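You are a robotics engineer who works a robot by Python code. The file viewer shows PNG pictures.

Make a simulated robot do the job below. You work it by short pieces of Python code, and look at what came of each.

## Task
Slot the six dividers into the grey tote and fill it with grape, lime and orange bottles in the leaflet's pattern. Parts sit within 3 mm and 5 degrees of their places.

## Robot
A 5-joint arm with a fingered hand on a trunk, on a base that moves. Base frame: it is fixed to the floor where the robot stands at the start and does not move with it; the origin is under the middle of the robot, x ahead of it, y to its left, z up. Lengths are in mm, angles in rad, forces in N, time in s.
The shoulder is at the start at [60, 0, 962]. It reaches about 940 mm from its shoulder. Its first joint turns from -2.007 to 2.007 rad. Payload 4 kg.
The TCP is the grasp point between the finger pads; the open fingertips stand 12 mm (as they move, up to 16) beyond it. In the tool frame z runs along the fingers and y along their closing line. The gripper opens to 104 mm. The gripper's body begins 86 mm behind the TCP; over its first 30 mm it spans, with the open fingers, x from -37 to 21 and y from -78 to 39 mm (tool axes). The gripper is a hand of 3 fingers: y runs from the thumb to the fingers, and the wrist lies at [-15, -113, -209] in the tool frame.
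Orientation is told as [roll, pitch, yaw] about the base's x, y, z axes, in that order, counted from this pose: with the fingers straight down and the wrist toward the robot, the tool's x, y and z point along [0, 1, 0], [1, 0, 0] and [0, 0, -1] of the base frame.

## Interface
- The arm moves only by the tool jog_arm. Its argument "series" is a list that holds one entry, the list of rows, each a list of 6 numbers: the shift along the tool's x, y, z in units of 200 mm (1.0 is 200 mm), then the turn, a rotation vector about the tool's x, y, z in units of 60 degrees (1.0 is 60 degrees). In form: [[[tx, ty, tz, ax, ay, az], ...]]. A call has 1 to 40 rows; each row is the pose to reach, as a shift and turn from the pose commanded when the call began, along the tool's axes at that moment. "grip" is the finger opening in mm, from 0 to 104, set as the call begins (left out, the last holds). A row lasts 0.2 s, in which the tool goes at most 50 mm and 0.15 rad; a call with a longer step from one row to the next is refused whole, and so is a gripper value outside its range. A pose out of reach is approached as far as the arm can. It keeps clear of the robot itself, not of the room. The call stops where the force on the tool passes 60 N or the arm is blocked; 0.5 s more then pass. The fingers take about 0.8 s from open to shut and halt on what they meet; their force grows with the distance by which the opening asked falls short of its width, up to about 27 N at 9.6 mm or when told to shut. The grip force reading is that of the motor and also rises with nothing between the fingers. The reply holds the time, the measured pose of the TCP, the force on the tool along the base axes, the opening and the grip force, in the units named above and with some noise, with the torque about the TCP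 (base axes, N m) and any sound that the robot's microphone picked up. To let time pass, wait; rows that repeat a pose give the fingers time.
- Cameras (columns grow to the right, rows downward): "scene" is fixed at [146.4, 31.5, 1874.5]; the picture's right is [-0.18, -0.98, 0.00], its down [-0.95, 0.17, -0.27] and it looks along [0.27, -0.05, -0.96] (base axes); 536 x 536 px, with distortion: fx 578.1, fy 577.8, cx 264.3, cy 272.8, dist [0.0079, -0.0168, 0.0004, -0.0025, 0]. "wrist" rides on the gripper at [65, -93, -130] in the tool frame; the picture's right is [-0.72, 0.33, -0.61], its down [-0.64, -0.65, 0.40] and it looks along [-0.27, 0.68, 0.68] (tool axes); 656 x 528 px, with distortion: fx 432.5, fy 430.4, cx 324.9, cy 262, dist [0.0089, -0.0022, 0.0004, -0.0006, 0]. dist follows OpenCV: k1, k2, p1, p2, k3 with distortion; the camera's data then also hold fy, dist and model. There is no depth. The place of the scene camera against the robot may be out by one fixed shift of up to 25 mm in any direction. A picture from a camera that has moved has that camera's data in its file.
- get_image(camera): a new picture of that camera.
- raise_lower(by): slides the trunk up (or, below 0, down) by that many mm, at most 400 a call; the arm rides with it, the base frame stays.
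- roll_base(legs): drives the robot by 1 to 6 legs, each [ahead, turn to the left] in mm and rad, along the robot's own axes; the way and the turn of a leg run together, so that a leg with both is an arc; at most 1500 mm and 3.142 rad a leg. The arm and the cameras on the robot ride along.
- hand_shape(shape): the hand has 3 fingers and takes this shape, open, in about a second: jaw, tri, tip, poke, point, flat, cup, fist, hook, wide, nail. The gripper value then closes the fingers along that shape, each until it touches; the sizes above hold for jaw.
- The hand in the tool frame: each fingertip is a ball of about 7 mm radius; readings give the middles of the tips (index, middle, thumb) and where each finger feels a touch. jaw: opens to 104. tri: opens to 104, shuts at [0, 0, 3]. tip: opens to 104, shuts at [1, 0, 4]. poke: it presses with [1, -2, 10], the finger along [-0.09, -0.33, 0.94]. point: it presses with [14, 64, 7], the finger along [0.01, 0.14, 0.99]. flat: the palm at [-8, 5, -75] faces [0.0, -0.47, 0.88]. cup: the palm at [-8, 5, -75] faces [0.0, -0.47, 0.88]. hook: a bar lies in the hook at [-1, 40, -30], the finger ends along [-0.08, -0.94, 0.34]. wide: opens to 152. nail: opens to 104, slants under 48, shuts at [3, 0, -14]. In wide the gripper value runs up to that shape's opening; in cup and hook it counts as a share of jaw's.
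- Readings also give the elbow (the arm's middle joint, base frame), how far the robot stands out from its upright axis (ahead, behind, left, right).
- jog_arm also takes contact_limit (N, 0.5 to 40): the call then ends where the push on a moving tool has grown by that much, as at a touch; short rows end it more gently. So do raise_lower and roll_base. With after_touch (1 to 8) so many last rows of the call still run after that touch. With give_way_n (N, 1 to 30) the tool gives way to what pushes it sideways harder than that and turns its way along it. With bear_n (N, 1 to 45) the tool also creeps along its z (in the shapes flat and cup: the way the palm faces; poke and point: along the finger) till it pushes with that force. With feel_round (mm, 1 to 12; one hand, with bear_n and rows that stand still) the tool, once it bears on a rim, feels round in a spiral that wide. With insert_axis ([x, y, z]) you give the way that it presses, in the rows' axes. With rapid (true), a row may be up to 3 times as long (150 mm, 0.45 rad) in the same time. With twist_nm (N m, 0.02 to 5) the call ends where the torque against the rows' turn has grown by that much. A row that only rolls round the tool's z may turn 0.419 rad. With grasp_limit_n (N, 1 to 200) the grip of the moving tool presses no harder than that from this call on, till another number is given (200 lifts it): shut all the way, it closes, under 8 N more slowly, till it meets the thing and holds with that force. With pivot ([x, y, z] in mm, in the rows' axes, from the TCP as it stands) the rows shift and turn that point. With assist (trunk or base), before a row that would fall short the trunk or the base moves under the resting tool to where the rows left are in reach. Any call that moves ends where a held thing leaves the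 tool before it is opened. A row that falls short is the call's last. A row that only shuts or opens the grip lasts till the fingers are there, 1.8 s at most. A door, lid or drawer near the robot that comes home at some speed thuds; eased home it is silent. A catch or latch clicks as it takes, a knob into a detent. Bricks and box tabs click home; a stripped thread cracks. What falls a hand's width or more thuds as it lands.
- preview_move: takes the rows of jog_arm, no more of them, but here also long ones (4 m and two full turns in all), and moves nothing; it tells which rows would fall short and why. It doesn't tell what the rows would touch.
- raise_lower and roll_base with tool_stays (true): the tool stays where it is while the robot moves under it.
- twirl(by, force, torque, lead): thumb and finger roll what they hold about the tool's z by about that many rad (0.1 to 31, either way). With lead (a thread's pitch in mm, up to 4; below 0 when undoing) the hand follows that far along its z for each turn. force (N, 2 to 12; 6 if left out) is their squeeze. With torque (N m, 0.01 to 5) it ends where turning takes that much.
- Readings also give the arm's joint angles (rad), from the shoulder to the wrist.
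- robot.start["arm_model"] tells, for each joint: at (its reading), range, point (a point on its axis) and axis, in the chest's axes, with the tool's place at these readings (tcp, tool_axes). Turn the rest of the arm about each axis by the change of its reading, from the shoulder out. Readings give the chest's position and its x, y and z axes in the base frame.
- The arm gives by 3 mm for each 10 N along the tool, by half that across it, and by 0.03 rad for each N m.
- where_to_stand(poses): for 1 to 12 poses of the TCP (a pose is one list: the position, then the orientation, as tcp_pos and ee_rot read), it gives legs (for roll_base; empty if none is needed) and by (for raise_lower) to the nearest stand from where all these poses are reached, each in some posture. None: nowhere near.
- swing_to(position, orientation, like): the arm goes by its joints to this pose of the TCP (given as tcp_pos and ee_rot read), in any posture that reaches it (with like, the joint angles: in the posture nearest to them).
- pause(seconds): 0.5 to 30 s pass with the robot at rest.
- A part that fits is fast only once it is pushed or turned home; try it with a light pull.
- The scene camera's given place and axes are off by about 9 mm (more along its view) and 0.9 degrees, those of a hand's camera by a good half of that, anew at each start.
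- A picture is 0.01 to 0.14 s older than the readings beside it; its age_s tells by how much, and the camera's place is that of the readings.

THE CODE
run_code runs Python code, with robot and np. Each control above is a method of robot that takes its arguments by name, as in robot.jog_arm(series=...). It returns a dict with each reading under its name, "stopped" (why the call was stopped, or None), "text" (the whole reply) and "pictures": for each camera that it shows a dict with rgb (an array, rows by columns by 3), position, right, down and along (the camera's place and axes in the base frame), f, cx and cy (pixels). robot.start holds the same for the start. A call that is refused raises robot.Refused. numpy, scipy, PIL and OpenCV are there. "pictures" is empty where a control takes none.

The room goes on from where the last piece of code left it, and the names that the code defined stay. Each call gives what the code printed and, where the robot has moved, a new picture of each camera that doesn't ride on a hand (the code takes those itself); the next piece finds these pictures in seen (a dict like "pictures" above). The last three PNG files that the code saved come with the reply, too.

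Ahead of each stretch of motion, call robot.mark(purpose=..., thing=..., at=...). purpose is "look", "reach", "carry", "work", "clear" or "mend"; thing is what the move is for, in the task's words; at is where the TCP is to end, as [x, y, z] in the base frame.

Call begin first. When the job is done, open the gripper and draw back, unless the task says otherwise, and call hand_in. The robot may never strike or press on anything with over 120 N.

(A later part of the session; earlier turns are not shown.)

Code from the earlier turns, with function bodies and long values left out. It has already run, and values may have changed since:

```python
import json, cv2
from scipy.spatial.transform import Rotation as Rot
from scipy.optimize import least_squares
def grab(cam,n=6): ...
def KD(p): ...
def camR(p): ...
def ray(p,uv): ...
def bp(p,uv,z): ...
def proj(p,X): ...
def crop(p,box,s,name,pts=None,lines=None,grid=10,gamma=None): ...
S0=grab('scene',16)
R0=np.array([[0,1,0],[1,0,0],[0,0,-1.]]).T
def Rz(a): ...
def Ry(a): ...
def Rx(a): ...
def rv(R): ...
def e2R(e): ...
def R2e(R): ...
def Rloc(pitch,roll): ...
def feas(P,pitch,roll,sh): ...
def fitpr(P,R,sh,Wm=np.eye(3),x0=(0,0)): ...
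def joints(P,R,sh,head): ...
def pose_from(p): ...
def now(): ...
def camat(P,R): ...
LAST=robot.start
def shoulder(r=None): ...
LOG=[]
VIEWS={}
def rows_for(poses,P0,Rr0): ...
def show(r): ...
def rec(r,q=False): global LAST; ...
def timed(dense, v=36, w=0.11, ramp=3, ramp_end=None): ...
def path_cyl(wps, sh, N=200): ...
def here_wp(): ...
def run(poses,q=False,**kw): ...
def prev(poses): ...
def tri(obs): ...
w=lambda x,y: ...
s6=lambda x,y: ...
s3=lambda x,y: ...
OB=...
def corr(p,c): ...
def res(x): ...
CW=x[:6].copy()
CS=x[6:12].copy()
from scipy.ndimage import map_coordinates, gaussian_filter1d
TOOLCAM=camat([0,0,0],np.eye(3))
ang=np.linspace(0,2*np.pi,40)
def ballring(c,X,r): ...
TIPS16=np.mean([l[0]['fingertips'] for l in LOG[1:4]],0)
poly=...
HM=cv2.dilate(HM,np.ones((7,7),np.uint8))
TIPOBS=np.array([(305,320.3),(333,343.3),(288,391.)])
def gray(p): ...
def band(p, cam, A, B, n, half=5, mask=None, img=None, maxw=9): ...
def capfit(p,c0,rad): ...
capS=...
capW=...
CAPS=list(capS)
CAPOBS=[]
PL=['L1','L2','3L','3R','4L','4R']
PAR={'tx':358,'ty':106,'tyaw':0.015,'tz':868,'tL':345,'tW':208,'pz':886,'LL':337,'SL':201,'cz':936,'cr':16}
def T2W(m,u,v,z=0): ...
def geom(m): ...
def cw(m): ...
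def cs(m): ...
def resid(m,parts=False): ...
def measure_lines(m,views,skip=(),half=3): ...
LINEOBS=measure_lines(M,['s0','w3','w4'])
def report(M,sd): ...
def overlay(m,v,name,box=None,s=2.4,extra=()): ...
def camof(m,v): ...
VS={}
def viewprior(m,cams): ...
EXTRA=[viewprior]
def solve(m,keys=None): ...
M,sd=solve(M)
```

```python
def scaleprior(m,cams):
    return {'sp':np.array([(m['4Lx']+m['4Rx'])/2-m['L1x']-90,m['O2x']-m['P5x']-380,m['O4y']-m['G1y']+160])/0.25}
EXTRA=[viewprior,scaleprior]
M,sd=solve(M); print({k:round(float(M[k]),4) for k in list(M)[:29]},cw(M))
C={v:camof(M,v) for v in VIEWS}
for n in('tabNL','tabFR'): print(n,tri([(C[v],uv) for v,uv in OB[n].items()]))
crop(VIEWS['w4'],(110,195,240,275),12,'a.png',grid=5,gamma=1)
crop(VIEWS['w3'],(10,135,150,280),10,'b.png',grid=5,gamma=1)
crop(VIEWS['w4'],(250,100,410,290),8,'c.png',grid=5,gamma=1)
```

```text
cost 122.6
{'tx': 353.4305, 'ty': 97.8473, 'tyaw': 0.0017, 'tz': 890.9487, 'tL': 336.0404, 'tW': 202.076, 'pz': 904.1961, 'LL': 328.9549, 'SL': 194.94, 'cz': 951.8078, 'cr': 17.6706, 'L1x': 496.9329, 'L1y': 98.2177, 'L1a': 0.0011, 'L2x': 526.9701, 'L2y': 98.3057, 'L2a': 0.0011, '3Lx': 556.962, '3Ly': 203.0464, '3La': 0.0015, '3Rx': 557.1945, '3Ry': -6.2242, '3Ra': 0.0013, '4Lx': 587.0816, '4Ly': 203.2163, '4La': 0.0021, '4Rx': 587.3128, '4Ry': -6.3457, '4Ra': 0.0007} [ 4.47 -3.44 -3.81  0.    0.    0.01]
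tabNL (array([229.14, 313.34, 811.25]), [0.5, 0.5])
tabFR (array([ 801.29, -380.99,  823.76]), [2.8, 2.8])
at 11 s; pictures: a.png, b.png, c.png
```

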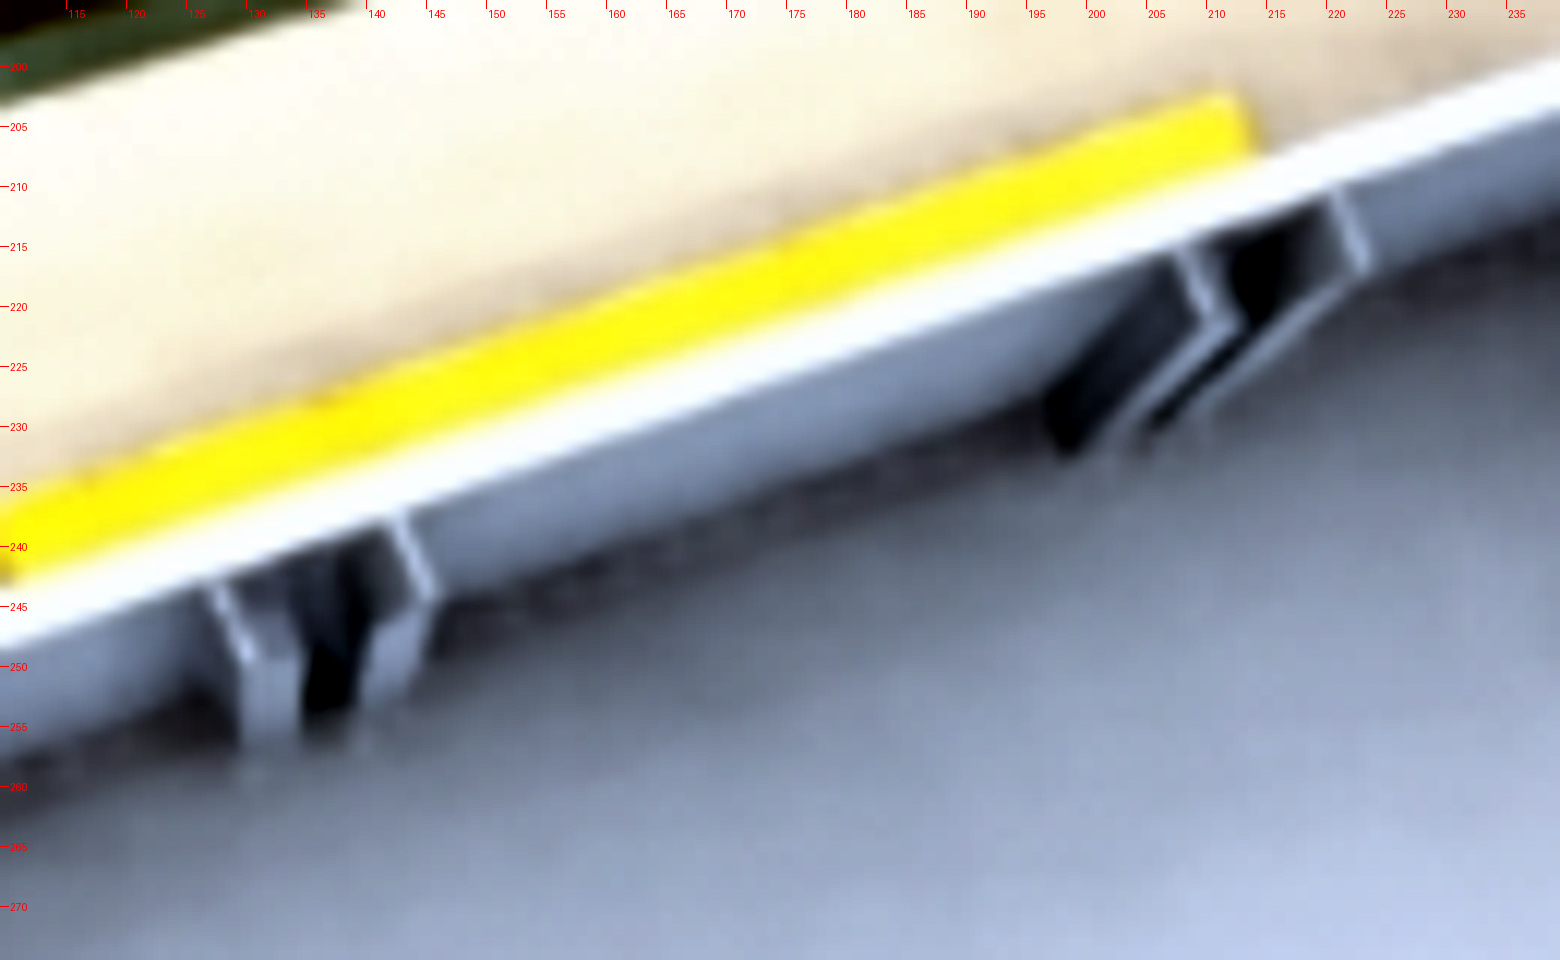

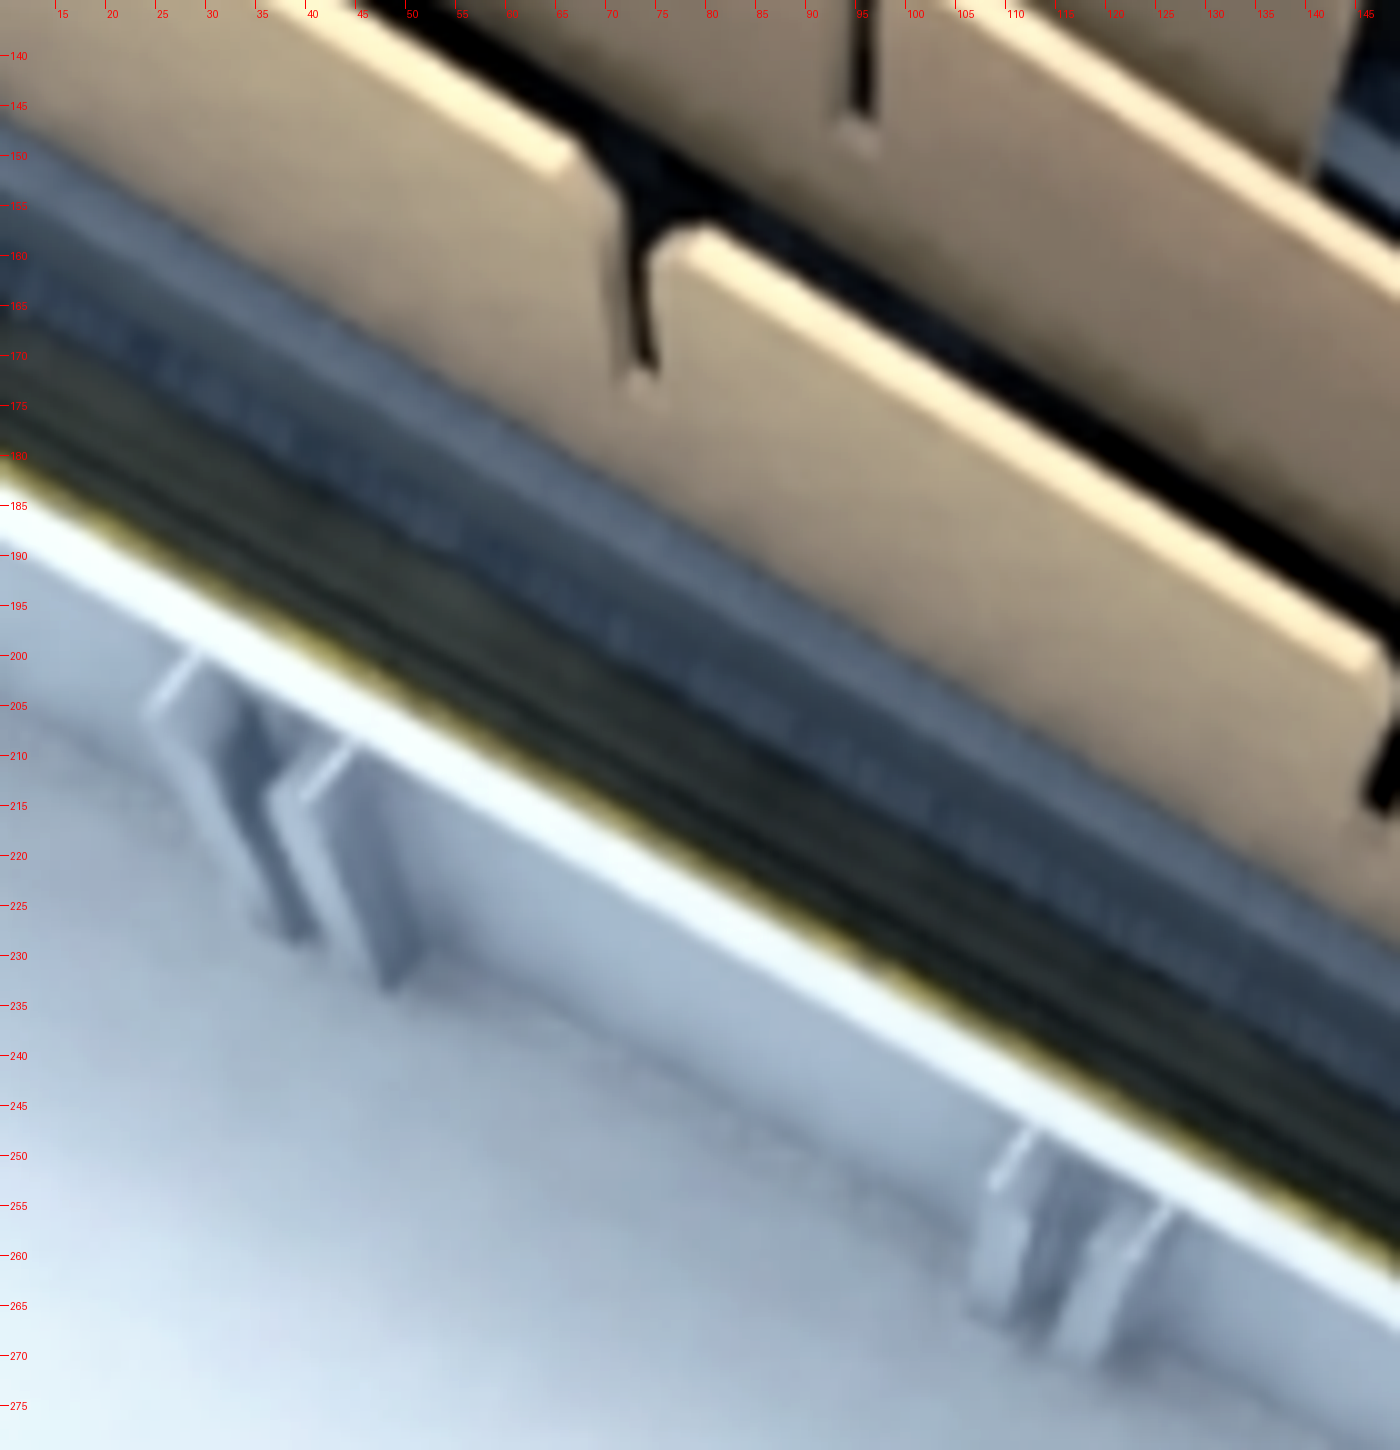

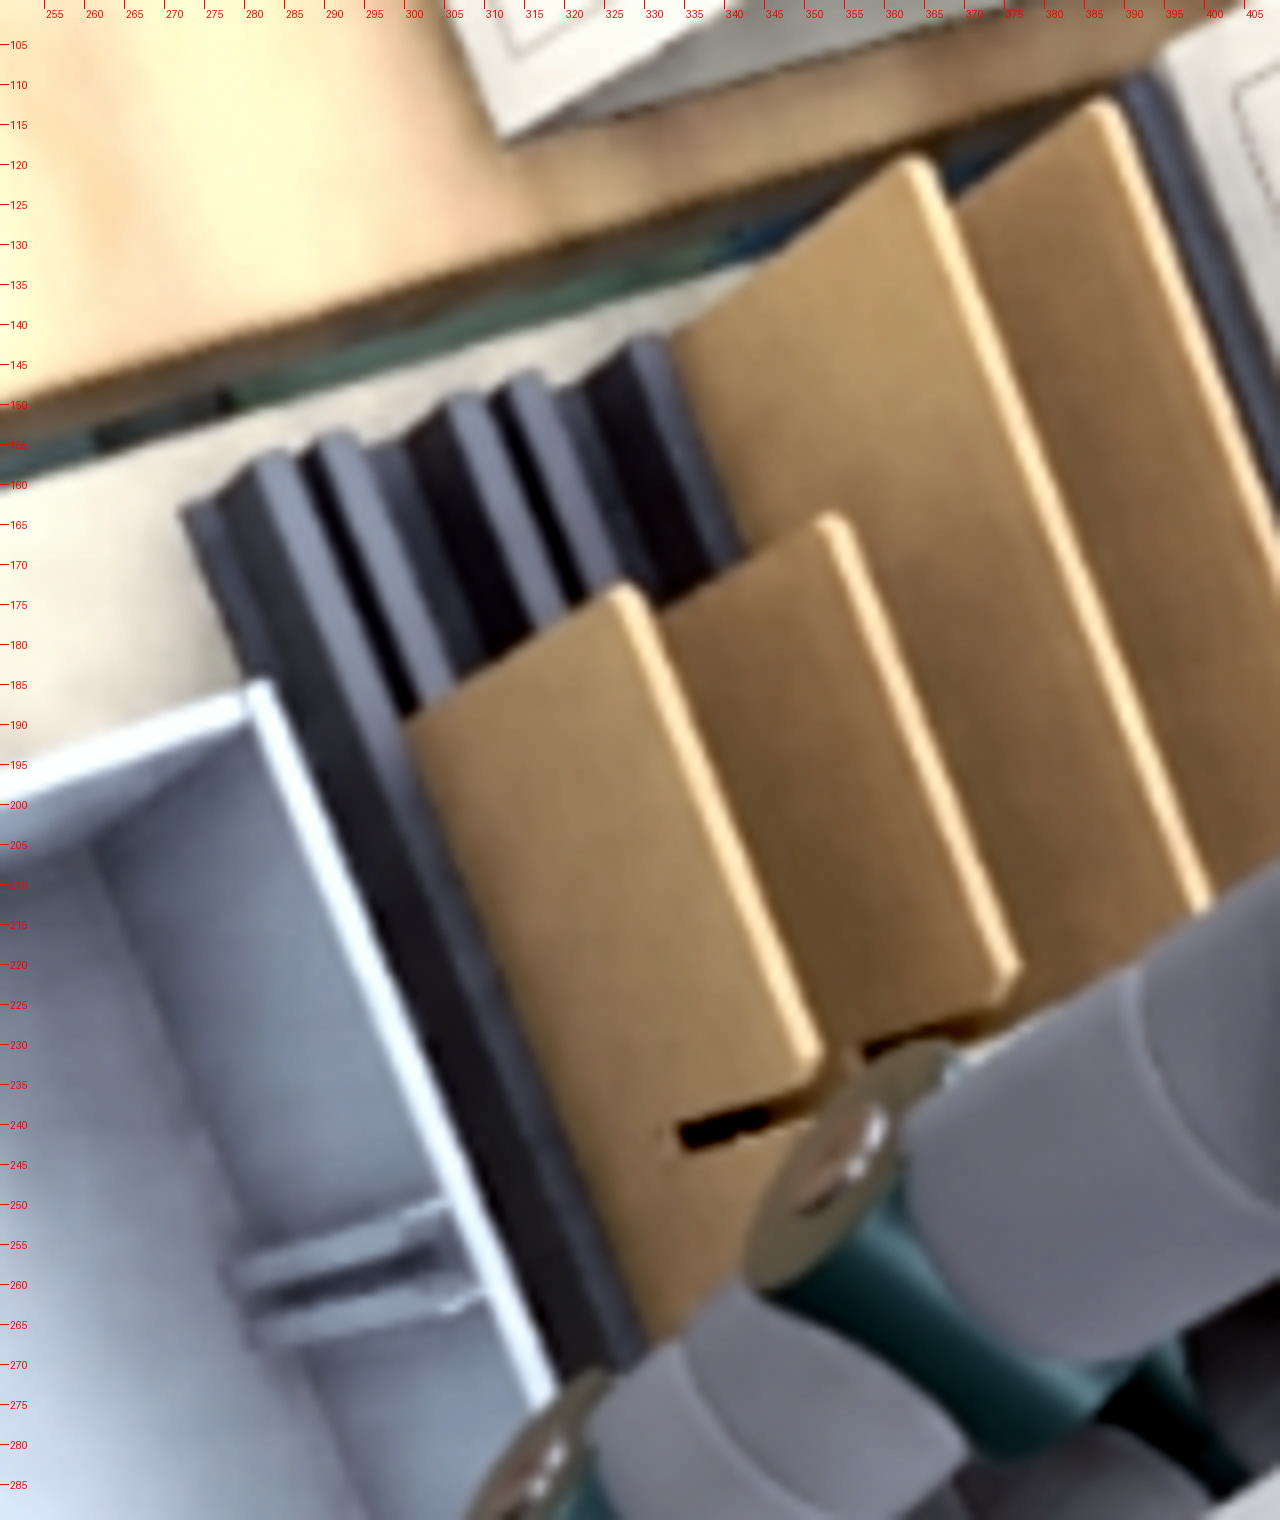

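```python
def plane(c,uv,n,P0):
    d=ray(c,uv); t=((np.array(P0)-c['position'])@n)/(d@n); return c['position']+d*t[:,None]
def W2T(m,X): return (np.array(X)-[m['tx'],m['ty'],m['tz']])@Rz(m['tyaw'])
A=lambda *q:np.array(q).reshape(-1,2)/12-.5+[110,195]
B=lambda *q:np.array(q).reshape(-1,2)/10-.5+[10,135]
Cc=lambda *q:np.array(q).reshape(-1,2)/8-.5+[250,100]
ex,ey=np.array([1.,0,0]),np.array([0,1.,0])
print('rib tops left',W2T(M,bp(C['w4'],A(212,583,250,657,395,515,432,598,1180,250,1215,320,1335,190,1367,270),M['tz'])).round(1).tolist())
print('rib tops far',W2T(M,bp(C['w3'],B(200,652,150,708,355,743,303,797,1035,1130,992,1187,1170,1210),M['tz'])).round(1).tolist())
print('rib front plane',W2T(M,plane(C['w3'],B(268,797,385,995,322,940,292,948,212,762),ex,T2W(M,93.5,0))).round(1).tolist())
print('rib front plane w4',W2T(M,plane(C['w4'],Cc(225,1272,240,1302,245,1315,258,1345),ex,T2W(M,93.5,0))).round(1).tolist())
print('floor line',W2T(M,plane(C['w4'],Cc(92,848,150,1000,350,1490),ex,T2W(M,99.5,0))).round(1).tolist())
print('L1 slot',plane(C['w3'],B(557,180,680,258,615,378,655,402,600,245,650,280),ex,[M['L1x']-1.5,0,0]).round(1).tolist())
print('L1 w4',plane(C['w4'],Cc(612,592,403,722,655,1122,668,1155),ex,[M['L1x']-1.5,0,0]).round(1).tolist())
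print('rack base',plane(C['w4'],Cc(178,510,),ey,[0,300,0]).round(1).tolist())
print('short slots',plane(C['w3'],[w(549,406),w(514,460),w(678,495),w(643,549)],ex,[M['3Rx']-1.5,0,0]).round(1).tolist())
print('slots in L1 (scene)',bp(C['s0'],[s6(455,522),s6(682,479),s6(910,436),s6(1136,393)],M['pz']).round(1).tolist())
cS=C['s0']
print('leaflet bottom',tri([(cS,s3(858,512)),(C['w3'],w(862,527))]),tri([(cS,s3(176,637)),(C['w4'],w(948,256))]))
for z in (1000,1100,1150,1200): print('leaf top',z,bp(cS,[s3(820,5),s3(0,135)],z).round().tolist())
print('left bench',[bp(cS,[(93,488),(0,507),(60,220)],z).round().tolist() for z in(810,850,880)])
print('left leaflet corner',tri([(cS,s3(170,768)),(C['w4'],w(750,281))]))
print('right bench',tri([(cS,s3(1322,456)),(C['w2'],w(757,453))]))
print('floor things',bp(cS,[(160,443),(161,453),(175,416),(367,374),(390,372)],0).round().tolist())
print('bottle on left bench',bp(C['w4'],[w(150,90)],850).round())
# bottle body radius and base
print('P1 body',np.linalg.norm(np.diff(bp(C['w2'],[w(20,990),w(257,955)],905),axis=0)))
print('G1 base near',plane(C['w2'],[w(205,548)],ex,[M['G1x']-29,0,0]))
print('cap lower edge',plane(C['w2'],[w(225,150)],ex,[M['O1x']-17.5,0,0]),plane(C['w2'],[w(212,413)],ex,[M['G1x']-17.5,0,0]))
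```

```text
rib tops left [[-39.5, 165.8, 0.0], [-39.2, 160.4, 0.0], [-27.5, 166.0, 0.0], [-27.5, 160.1, 0.0], [27.6, 165.6, 0.0], [27.9, 160.1, 0.0], [39.6, 166.0, 0.0], [39.5, 159.9, 0.0]]
rib tops far [[99.1, 39.5, 0.0], [93.6, 39.6, 0.0], [98.9, 27.6, 0.0], [93.4, 27.9, 0.0], [98.7, -27.8, 0.0], [93.0, -27.7, 0.0], [98.5, -39.6, 0.0]]
rib front plane [[93.6, 31.8, -8.9], [93.5, 28.5, -71.9], [93.6, 33.1, -61.1], [93.6, 37.2, -74.2], [93.6, 35.9, -7.4]]
rib front plane w4 [[93.7, 105.7, -68.8], [93.7, 101.3, -67.8], [93.7, 99.4, -68.0], [93.7, 95.0, -67.7]]
floor line [[99.8, 165.0, -70.3], [99.7, 143.4, -72.1], [99.6, 71.4, -72.9]]
L1 slot [[495.4, 136.9, 903.7], [495.4, 127.1, 903.2], [495.4, 134.3, 863.3], [495.4, 130.7, 863.4], [495.4, 133.9, 894.8], [495.4, 129.9, 893.8]]
L1 w4 [[495.4, 263.0, 903.2], [495.4, 263.6, 835.5], [495.4, 201.7, 861.6], [495.4, 197.1, 861.5]]
rack base [[477.9, 300.0, 832.5]]
short slots [[555.7, 30.2, 921.2], [555.7, 28.1, 860.5], [555.7, -26.8, 921.7], [555.7, -37.6, 857.7]]
slots in L1 (scene) [[497.2, 198.0, 904.2], [497.4, 131.8, 904.2], [497.5, 64.8, 904.2], [497.8, -2.3, 904.2]]
leaflet bottom (array([ 605.39, -109.1 ,  900.07]), [0.2, 0.2]) (array([609.04, 307.55, 890.35]), [0.4, 0.4])
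leaf top 1000 [[887.0, -141.0, 1000.0], [889.0, 342.0, 1000.0]]
leaf top 1100 [[803.0, -122.0, 1100.0], [805.0, 306.0, 1100.0]]
leaf top 1150 [[761.0, -113.0, 1150.0], [763.0, 287.0, 1150.0]]
leaf top 1200 [[719.0, -103.0, 1200.0], [720.0, 269.0, 1200.0]]
left bench [[[129.0, 324.0, 810.0], [130.0, 481.0, 810.0], [628.0, 329.0, 810.0]], [[130.0, 312.0, 850.0], [131.0, 464.0, 850.0], [611.0, 317.0, 850.0]], [[131.0, 304.0, 880.0], [132.0, 451.0, 880.0], [597.0, 309.0, 880.0]]]
left leaflet corner (array([557.95, 342.84, 809.  ]), [0.8, 0.8])
right bench (array([ 618.14, -428.36,  828.15]), [0.8, 0.8])
floor things [[195.0, 337.0, 0.0], [165.0, 338.0, 0.0], [266.0, 279.0, 0.0], [274.0, -342.0, 0.0], [266.0, -416.0, 0.0]]
bottle on left bench [[335. 451. 850.]]
P1 body 60.762299403399076
G1 base near [[ 544.68 -172.06  816.27]]
cap lower edge [[ 651.38 -171.45  933.25]] [[ 556.18 -171.34  934.06]]
at 11 s; pictures: none, as the robot has not moved
```

```python
c1=corr(VIEWS['w1'],cw(M))
for z in (0,400,800): print('thing right-rear',z,bp(c1,[(562,500),(560,527),(596,527),(535,470),(530,527)],z).round().tolist())
sh=shoulder()
ps=timed(path_cyl([here_wp(),((45,520,1090),0.0,0)],sh))
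print(joints(*ps[-1],sh,0))
run(ps)
VIEWS['w5']=grab('wrist',4)
crop(VIEWS['w5'],(0,0,656,528),2.4,'a.png',grid=40)
```

```text
thing right-rear 0 [[-1567.0, -2488.0, 0.0], [-1590.0, -2330.0, 0.0], [-1889.0, -2625.0, 0.0], [-1313.0, -2432.0, 0.0], [-1377.0, -2120.0, 0.0]]
thing right-rear 400 [[-1010.0, -1892.0, 400.0], [-1026.0, -1780.0, 400.0], [-1237.0, -1988.0, 400.0], [-831.0, -1852.0, 400.0], [-876.0, -1633.0, 400.0]]
thing right-rear 800 [[-453.0, -1295.0, 800.0], [-462.0, -1231.0, 800.0], [-585.0, -1351.0, 800.0], [-349.0, -1272.0, 800.0], [-375.0, -1145.0, 800.0]]
{'D': 429, 'q1': np.float64(-1.571), 'q2': np.float64(0.198), 'q4': np.float64(2.033), 'q6': np.float64(0.265), 'off': np.float64(0.0), 'elbow': array([  60.,  103., 1487.]), 'wrist': array([  60.,  407., 1299.])}
t 15.0 stop None P [  45.7  520.2 1089.7] rd [44.5, 519.9, 1090.2] e [-0.0014, 0.0028, 1.5745] F [-0.5, -0.2, -0.7] T [0.01, 0.01, 0.01] open 15.8 gf 0.1
    ["joints allow a turn about the tool's z of: [0.0, 0.0]"]
    rows 17 err [ 0.7  0.2 -0.3] [-0.16 -0.08  0.19]
at 15 s; pictures: scene, a.png
```

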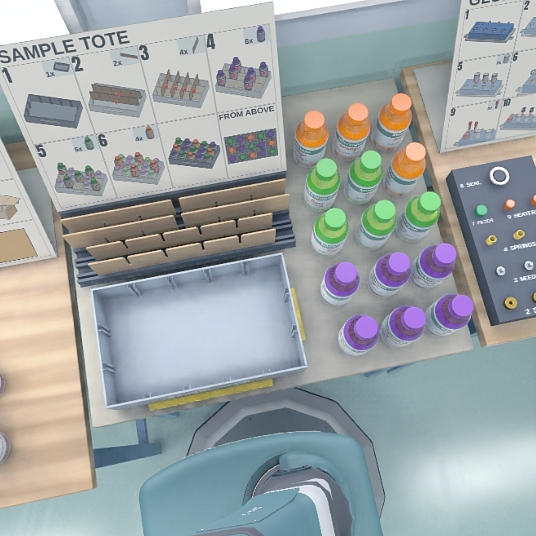

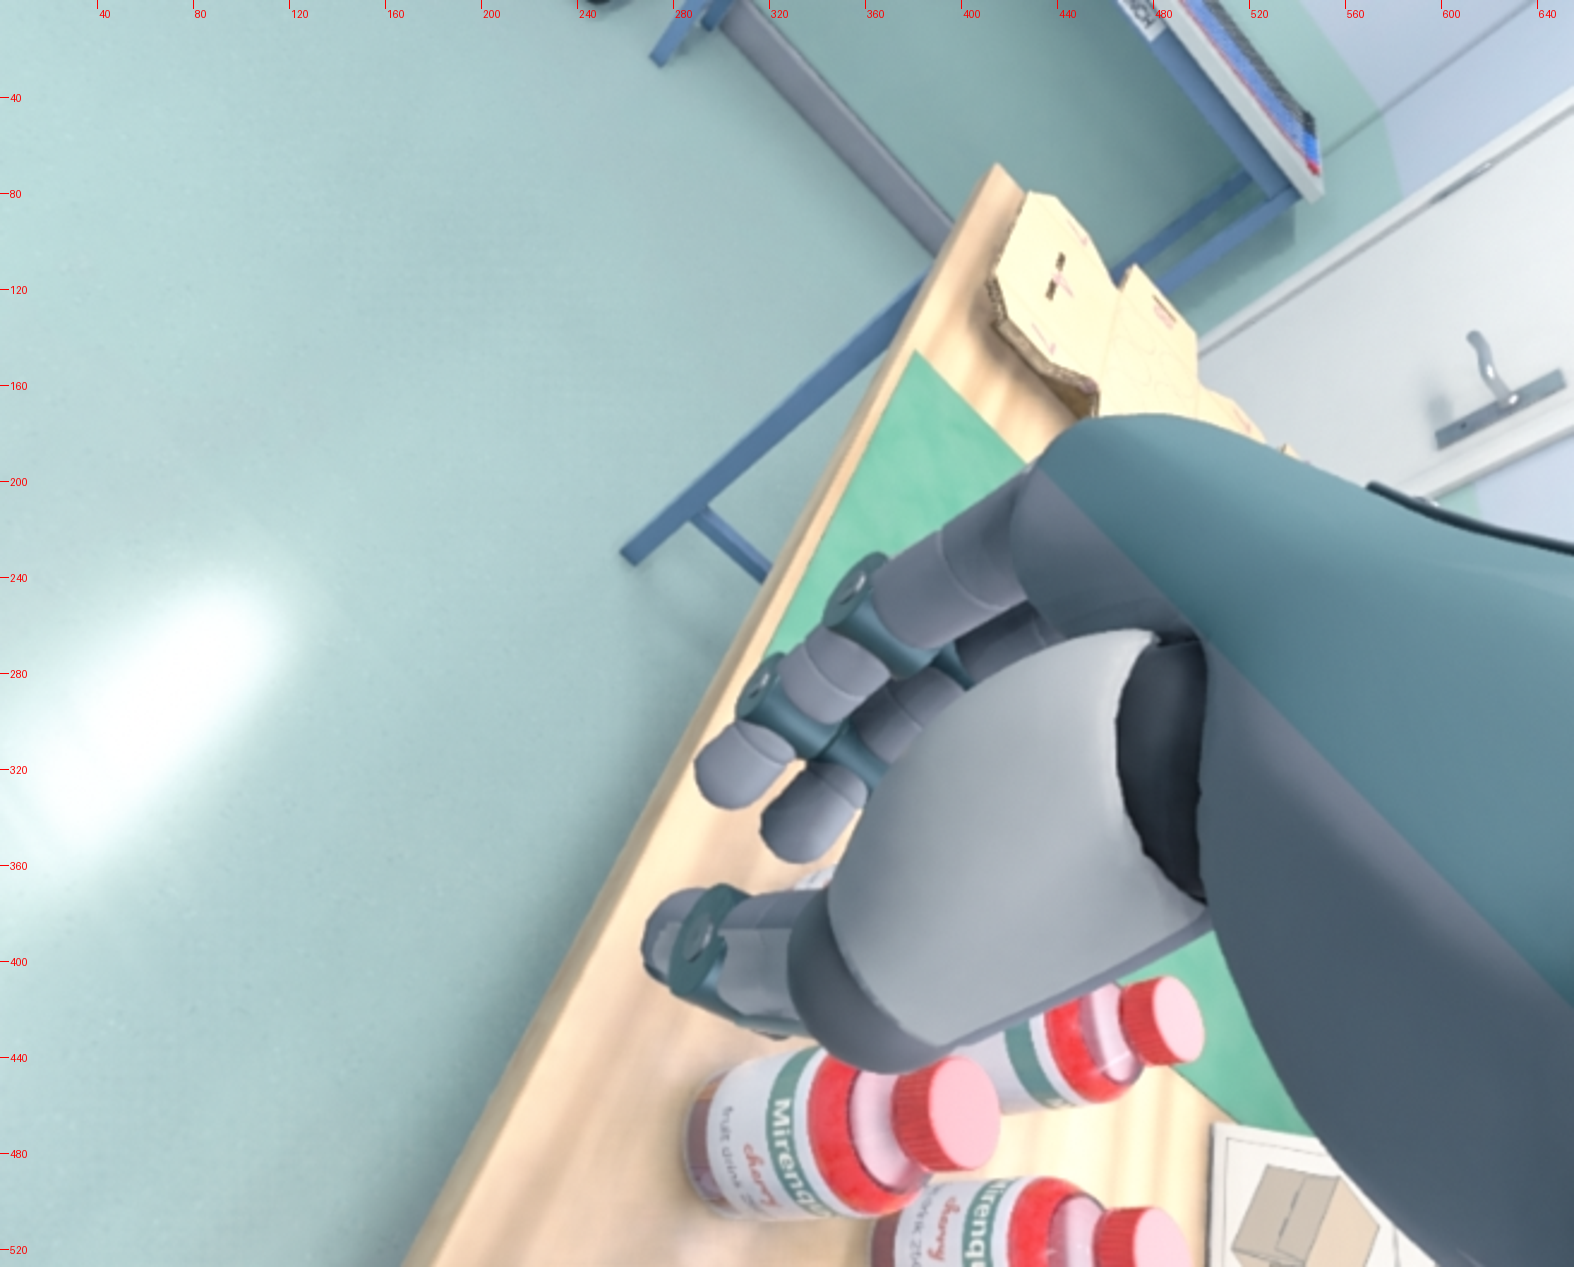

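```python
c5=corr(VIEWS['w5'],cw(M))
print('floor',bp(c5,[w(628,560),w(658,62),w(595,0),w(0,0),w(0,600),w(0,1260)],0).round().tolist())
print('rail',bp(c5,[w(730,30),w(935,255)],150).round().tolist())
print('bench',bp(c5,[w(997,163),w(440,1260),w(914,350)],812).round().tolist())
print('bottles',bp(c5,[w(965,1113),w(1175,1020),w(1160,1250)],945).round().tolist())
def arc(x,y,h,d,t,n=1):
    s=np.linspace(0,1,n+1); hh=h+t*s
    if abs(t)<1e-6: return np.c_[x+d*s*np.cos(h),y+d*s*np.sin(h),hh]
    r=d/t; return np.c_[x+r*(np.sin(hh)-np.sin(h)),y-r*(np.cos(hh)-np.cos(h)),hh]
BOX={'lleg':(163,200,335,375),'tlegL':(263,300,245,285),'tlegR':(270,310,-380,-338),'rleg':(263,300,-455,-412)}
def clear(tr):
    o={}
    for k,(a,b,c,d) in BOX.items(): o[k]=round(float(np.min(np.hypot(np.maximum(np.maximum(a-tr[:,0],tr[:,0]-b),0),np.maximum(np.maximum(c-tr[:,1],tr[:,1]-d),0))))-329))
    tp=np.array([(150,0),(147,90),(125,200),(105,215),(-170,215),(-170,-215),(105,-215),(125,-200),(147,-90),(0,215),(0,-215)])
    Q=np.concatenate([t[:2]+tp@Rz(t[2])[:2,:2].T for t in tr])
    o['trunk_lbench']=round(float(np.min(np.hypot(np.maximum(129-Q[:,0],0),np.maximum(322-Q[:,1],0)))))
    o['trunk_table']=round(float(229-Q[:,0].max())); o['xmin']=round(tr[:,0].min())
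    return o
tr=arc(0,0,0,-140*np.pi/2,-np.pi/2,40); print(tr[-1],clear(tr))
S1=grab('scene',8); crop(S1,(120,370,400,536),5.5,'a.png',grid=20)
for z in(0,100,200): print(z,np.linalg.norm(bp(cS,[(186,447),(197,429),(296,388),(335,401),(369,436),(384,480),(384,507)],z)[:,:2],axis=1).round())
print(bp(cS,[(141,490),(147,482),(240,441),(345,436),(362,443),(381,535),(143,535)],1040).round()[:,:2].tolist())
```

```text
Traceback (most recent call last):
  File "code16", line 14
    for k,(a,b,c,d) in BOX.items(): o[k]=round(float(np.min(np.hypot(np.maximum(np.maximum(a-tr[:,0],tr[:,0]-b),0),np.maximum(np.maximum(c-tr[:,1],tr[:,1]-d),0))))-329))
                                                                                                                                                                        ^
SyntaxError: unmatched ')'
at 15 s; pictures: none, as the robot has not moved
```

```python
c5=corr(VIEWS['w5'],cw(M))
print('floor',bp(c5,[w(628,560),w(658,62),w(595,0),w(0,0),w(0,600),w(0,1260)],0).round().tolist())
print('rail',bp(c5,[w(730,30),w(935,255)],150).round().tolist())
print('bench',bp(c5,[w(997,163),w(440,1260),w(914,350)],812).round().tolist())
print('bottles',bp(c5,[w(965,1113),w(1175,1020),w(1160,1250)],945).round().tolist())
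def arc(x,y,h,d,t,n=1):
    s=np.linspace(0,1,n+1); hh=h+t*s
    if abs(t)<1e-6: return np.c_[x+d*s*np.cos(h),y+d*s*np.sin(h),hh]
    r=d/t; return np.c_[x+r*(np.sin(hh)-np.sin(h)),y-r*(np.cos(hh)-np.cos(h)),hh]
BOX={'lleg':(163,200,335,375),'tlegL':(263,300,245,285),'tlegR':(270,310,-380,-338),'rleg':(263,300,-455,-412)}
def clear(tr):
    o={}
    for k,(a,b,c,d) in BOX.items():
        dx=np.maximum(np.maximum(a-tr[:,0],tr[:,0]-b),0); dy=np.maximum(np.maximum(c-tr[:,1],tr[:,1]-d),0)
        o[k]=round(float(np.hypot(dx,dy).min())-329)
    tp=np.array([(150,0),(147,90),(125,200),(105,215),(-170,215),(-170,-215),(105,-215),(125,-200),(147,-90),(0,215),(0,-215)])
    Q=np.concatenate([t[:2]+tp@Rz(t[2])[:2,:2].T for t in tr])
    o['trunk_lbench']=round(float(np.min(np.hypot(np.maximum(129-Q[:,0],0),np.maximum(322-Q[:,1],0)))))
    o['trunk_table']=round(float(229-Q[:,0].max())); o['xmin']=round(tr[:,0].min())
    return o
tr=arc(0,0,0,-140*np.pi/2,-np.pi/2,40); print(tr[-1],clear(tr))
S1=grab('scene',8); crop(S1,(120,370,400,536),5.5,'a.png',grid=20)
for z in(0,100,200): print(z,np.linalg.norm(bp(cS,[(186,447),(197,429),(296,388),(335,401),(369,436),(384,480),(384,507)],z)[:,:2],axis=1).round())
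print(bp(cS,[(141,490),(147,482),(240,441),(345,436),(362,443),(381,535),(143,535)],1040).round()[:,:2].tolist())
```

```text
floor [[177.0, 1555.0, 0.0], [-406.0, 2769.0, 0.0], [-583.0, 2759.0, 0.0], [-928.0, 1589.0, 0.0], [-337.0, 932.0, 0.0], [82.0, 470.0, 0.0]]
rail [[-329.0, 2819.0, 150.0], [335.0, 2802.0, 150.0]]
bench [[129.0, 1610.0, 812.0], [134.0, 495.0, 812.0], [140.0, 1192.0, 812.0]]
bottles [[237.0, 589.0, 945.0], [347.0, 690.0, 945.0], [347.0, 593.0, 945.0]]
[-140.    140.     -1.57] {'lleg': 31, 'tlegL': 30, 'tlegR': 104, 'rleg': 160, 'trunk_lbench': 55, 'trunk_table': 79, 'xmin': -140}
0 [309. 305. 297. 307. 314. 319. 320.]
100 [299. 296. 288. 296. 299. 300. 299.]
200 [288. 287. 280. 285. 284. 280. 278.]
[[121.0, 196.0], [129.0, 187.0], [156.0, 55.0], [134.0, -88.0], [121.0, -109.0], [3.0, -106.0], [65.0, 201.0]]
at 15 s; pictures: a.png
```

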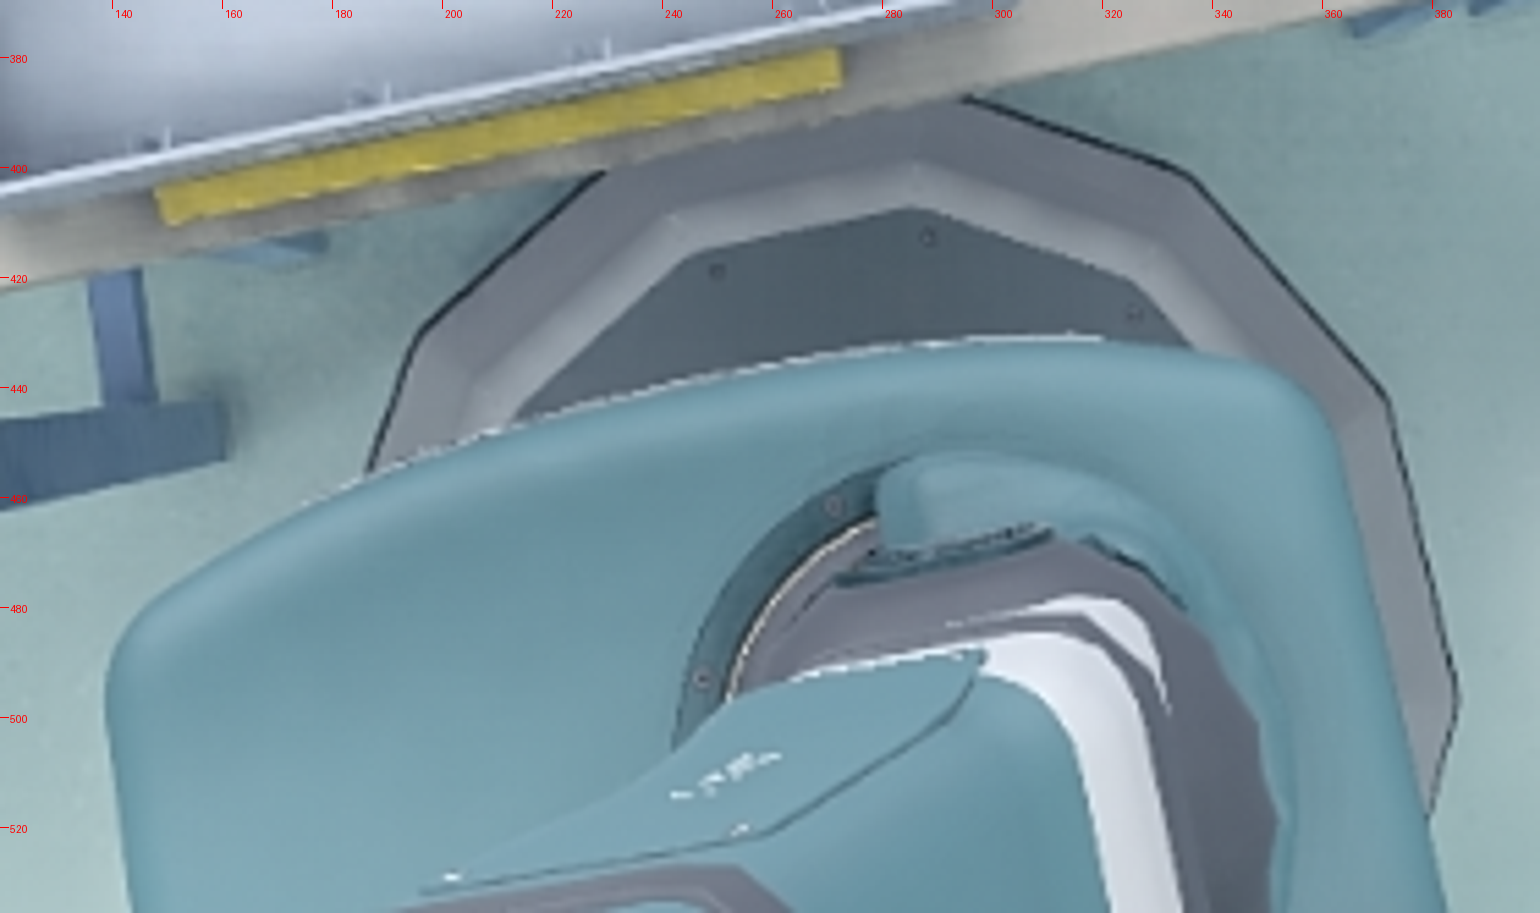

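```python
def roll(legs,**kw):
    r=robot.roll_base(legs=[[float(a),float(b)] for a,b in legs],**kw); rec(r)
    print('   base',basepose().round(4).tolist(),r['robot x, y, heading'],r['stands out'],'shoulder',shoulder().round(1)); return r
def basepose(r=None):
    r=r or LAST; a=r['chest axes'][0]; return np.array([r['chest position'][0],r['chest position'][1],np.arctan2(a[1],a[0])])
roll([[-142*np.pi/2,-np.pi/2]])
print(LAST['text'])
VIEWS['w6']=grab('wrist',6)
overlay(M,'w6','a.png')
```

```text
t 19.3 stop None P [ 377.4  105.6 1089.3] rd [375.7, 105.1, 1090.2] e [-0.0004, 0.0015, 0.0142] F [-0.1, 1.0, 0.0] T [0.05, 0.0, 0.03] open 15.8 gf 0.0
    ['cut short: leg 1']
   base [-143.3, 143.5, -1.5608] [-147.0, 146.1, -1.564] [286.0, 286.0, 574.0, 326.0] shoulder [-142.7   83.5 1161.8]
time: 19.3
tcp_pos: [375.7, 105.1, 1090.2]
ee_rot: [0.0, 0.002, 0.012]
force: [-0.1, 1.0, 0.0]
wrist_torque: [0.05, 0.0, 0.03]
opening: 15.8
gripper_force: 0.0
shape: jaw
fingertips: [[5.6, 15.1, 3.7], [-10.4, 15.3, 4.6], [-0.1, -16.3, 3.1]]
joint angles: [-1.573, 0.199, 0.0, 2.032, 0.0, 0.267, 0.0]
elbow: [-40.9, 85.3, 1489.4]
trunk travel left (down, up): [-675.0, 315.0]
robot x, y, heading: [-147.0, 146.1, -1.564]
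stands out: [286.0, 286.0, 574.0, 326.0]
chest position: [-143.3, 143.5, 1161.8]
chest axes: [[0.01, -0.9999, -0.0002], [0.9999, 0.01, -0.0002], [0.0002, -0.0002, 1.0]]
cut short: leg 1
at 19 s; pictures: scene, a.png
```

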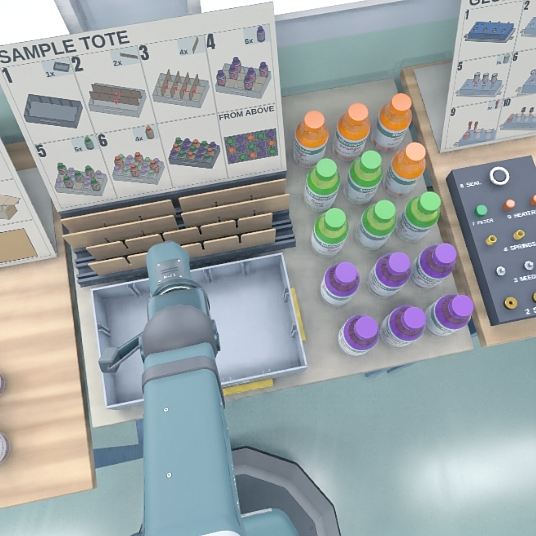

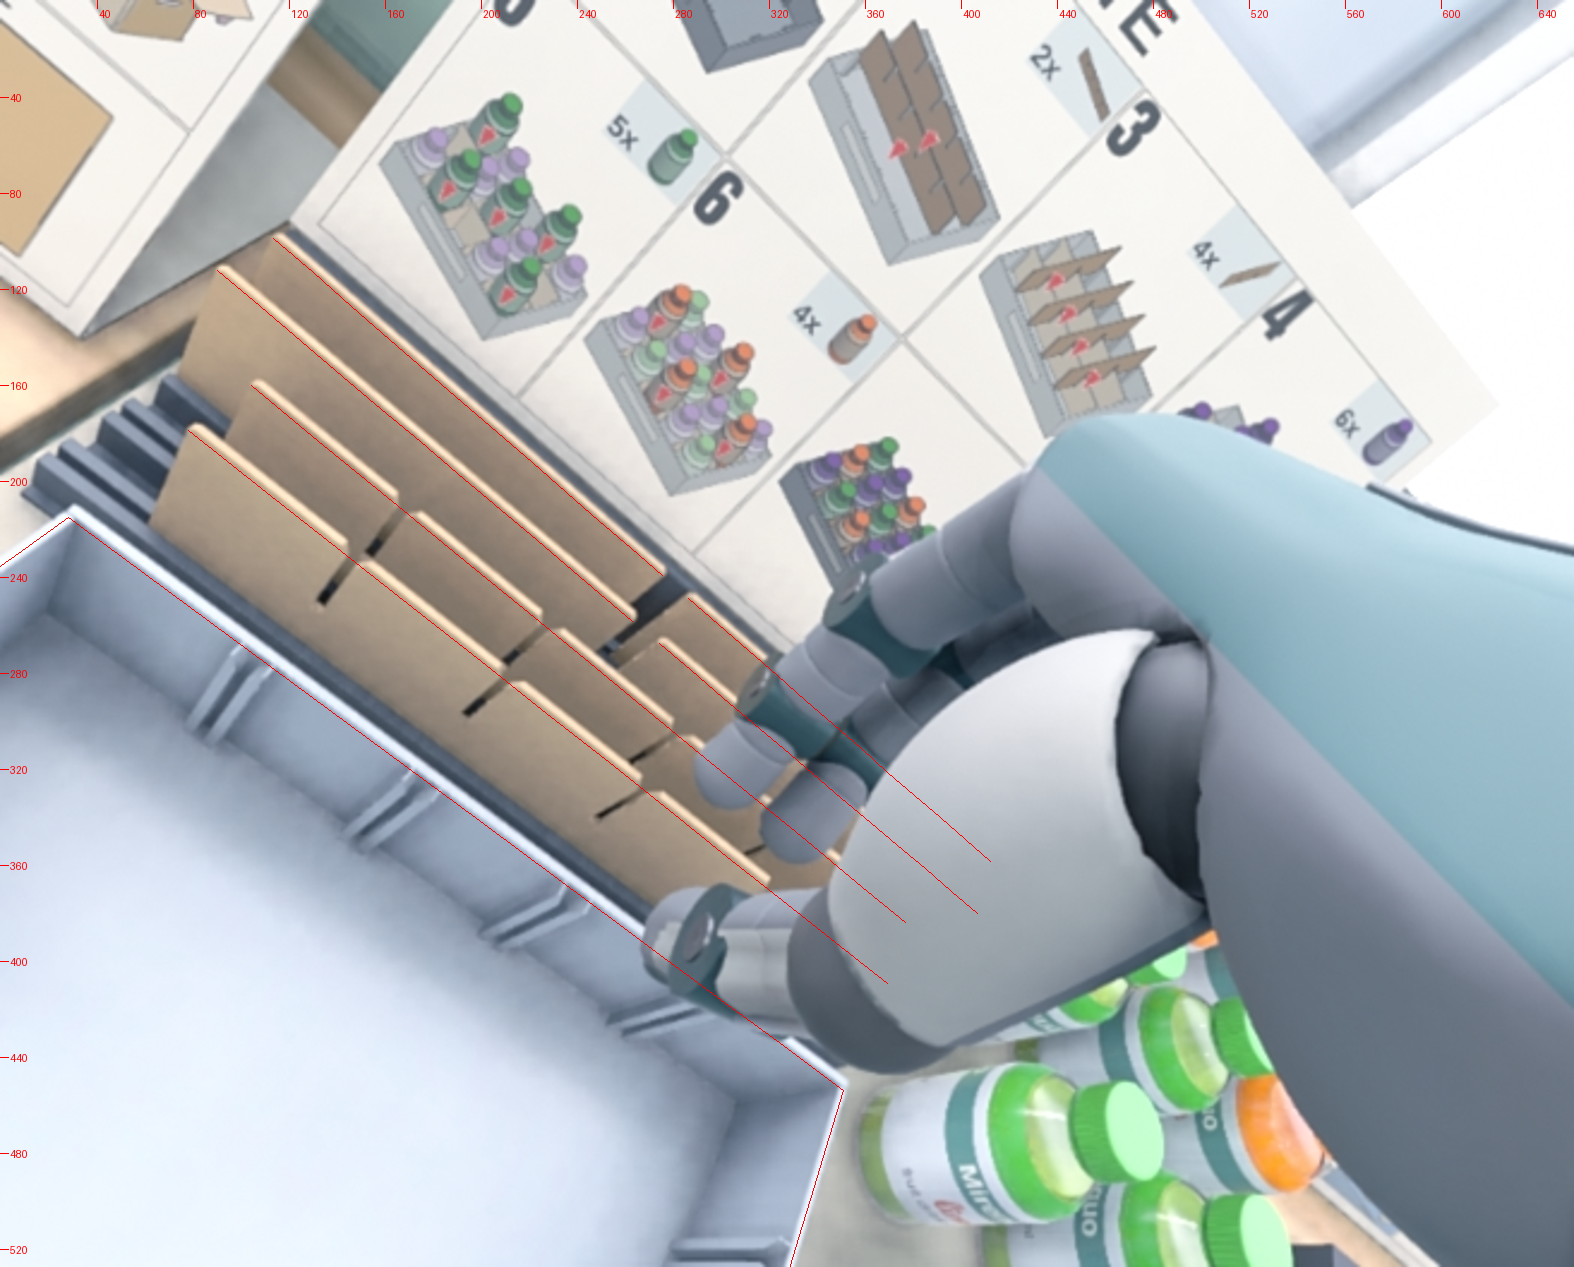

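```python
def addview(v,p,skip=(),sig=(1.2,1.2,1,3,3,3),half=5,mask=None):
    global M,LINEOBS,sd
    VIEWS[v]=p; VS[v]=np.array(sig,float)
    for i in range(6): M[v+'_%d'%i]=0.
    ks=[v+'_%d'%i for i in range(6)]
    for h in(half,2):
        LINEOBS=[o for o in LINEOBS if o[0]!=v]+measure_lines(M,[v],skip,half=h)
        M,_=solve(M,ks)
    print(v,[round(float(M[k]),2) for k in ks],{n:len(q) for vv,n,q in LINEOBS if vv==v})
addview('w6',VIEWS['w6'])
M,sd=solve(M); print({k:round(float(M[k]),4) for k in list(M)[:29]},cw(M))
sh=shoulder()
robot.mark(purpose='reach',thing='long divider',at=[497,98,890])
P0=np.array([M['L1x'],sh[1]+15.1,940]); print(P0,joints(P0,R0,sh,basepose()[2]))
ps=timed(path_cyl([here_wp(),(P0+[-25,0,50],0,0),(P0,0,0)],sh))
run(ps)
addview('w7',grab('wrist',6))
overlay(M,'w7','a.png')
```

```text
cost 135.1
cost 133.5
w6 [-2.79, 0.02, 0.13, -0.72, 2.17, -0.84] {'F': 27, 'Lf': 3, 'Rt': 12, 'L1': 28, 'L2': 24, '3L': 40, '3R': 7, '4L': 40, '4R': 7}
cost 131.4
{'tx': 353.7699, 'ty': 98.5767, 'tyaw': 0.0013, 'tz': 892.8786, 'tL': 335.9105, 'tW': 202.0096, 'pz': 906.536, 'LL': 328.6819, 'SL': 194.8022, 'cz': 953.8243, 'cr': 17.6692, 'L1x': 497.1039, 'L1y': 98.9453, 'L1a': 0.0007, 'L2x': 527.1133, 'L2y': 99.0169, 'L2a': 0.0006, '3Lx': 557.1326, '3Ly': 203.6399, '3La': 0.001, '3Rx': 557.2944, '3Ry': -5.4594, '3Ra': 0.0006, '4Lx': 587.2337, '4Ly': 203.8022, '4La': 0.0013, '4Rx': 587.3832, '4Ry': -5.6096, '4Ra': 0.0006} [ 4.51 -3.9  -5.89  0.    0.    0.01]
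[497.1   98.61 940.  ] {'D': 526, 'q1': np.float64(-1.561), 'q2': np.float64(0.749), 'q4': np.float64(1.648), 'q6': np.float64(0.098), 'off': np.float64(0.0), 'elbow': array([ 116.,   83., 1385.]), 'wrist': array([ 384.,   83., 1149.])}
t 21.5 stop None P [495.1  97.6 939.1] rd [494.6, 98.2, 940.2] e [-0.0037, 0.0057, 0.0038] F [-0.4, -0.4, -0.1] T [0.0, -0.01, 0.01] open 15.8 gf 0.1
    ["joints allow a turn about the tool's z of: [0.0, 0.0]"]
    rows 9 err [-2.  -1.  -0.9] [-0.21  0.33  0.22]
cost 139.3
cost 139.6
w7 [0.65, 0.0, 0.17, 0.65, -0.54, -0.48] {'L1': 22, 'L2': 22, '3L': 36, '3R': 13, '4L': 36}
at 21 s; pictures: scene, a.png
```

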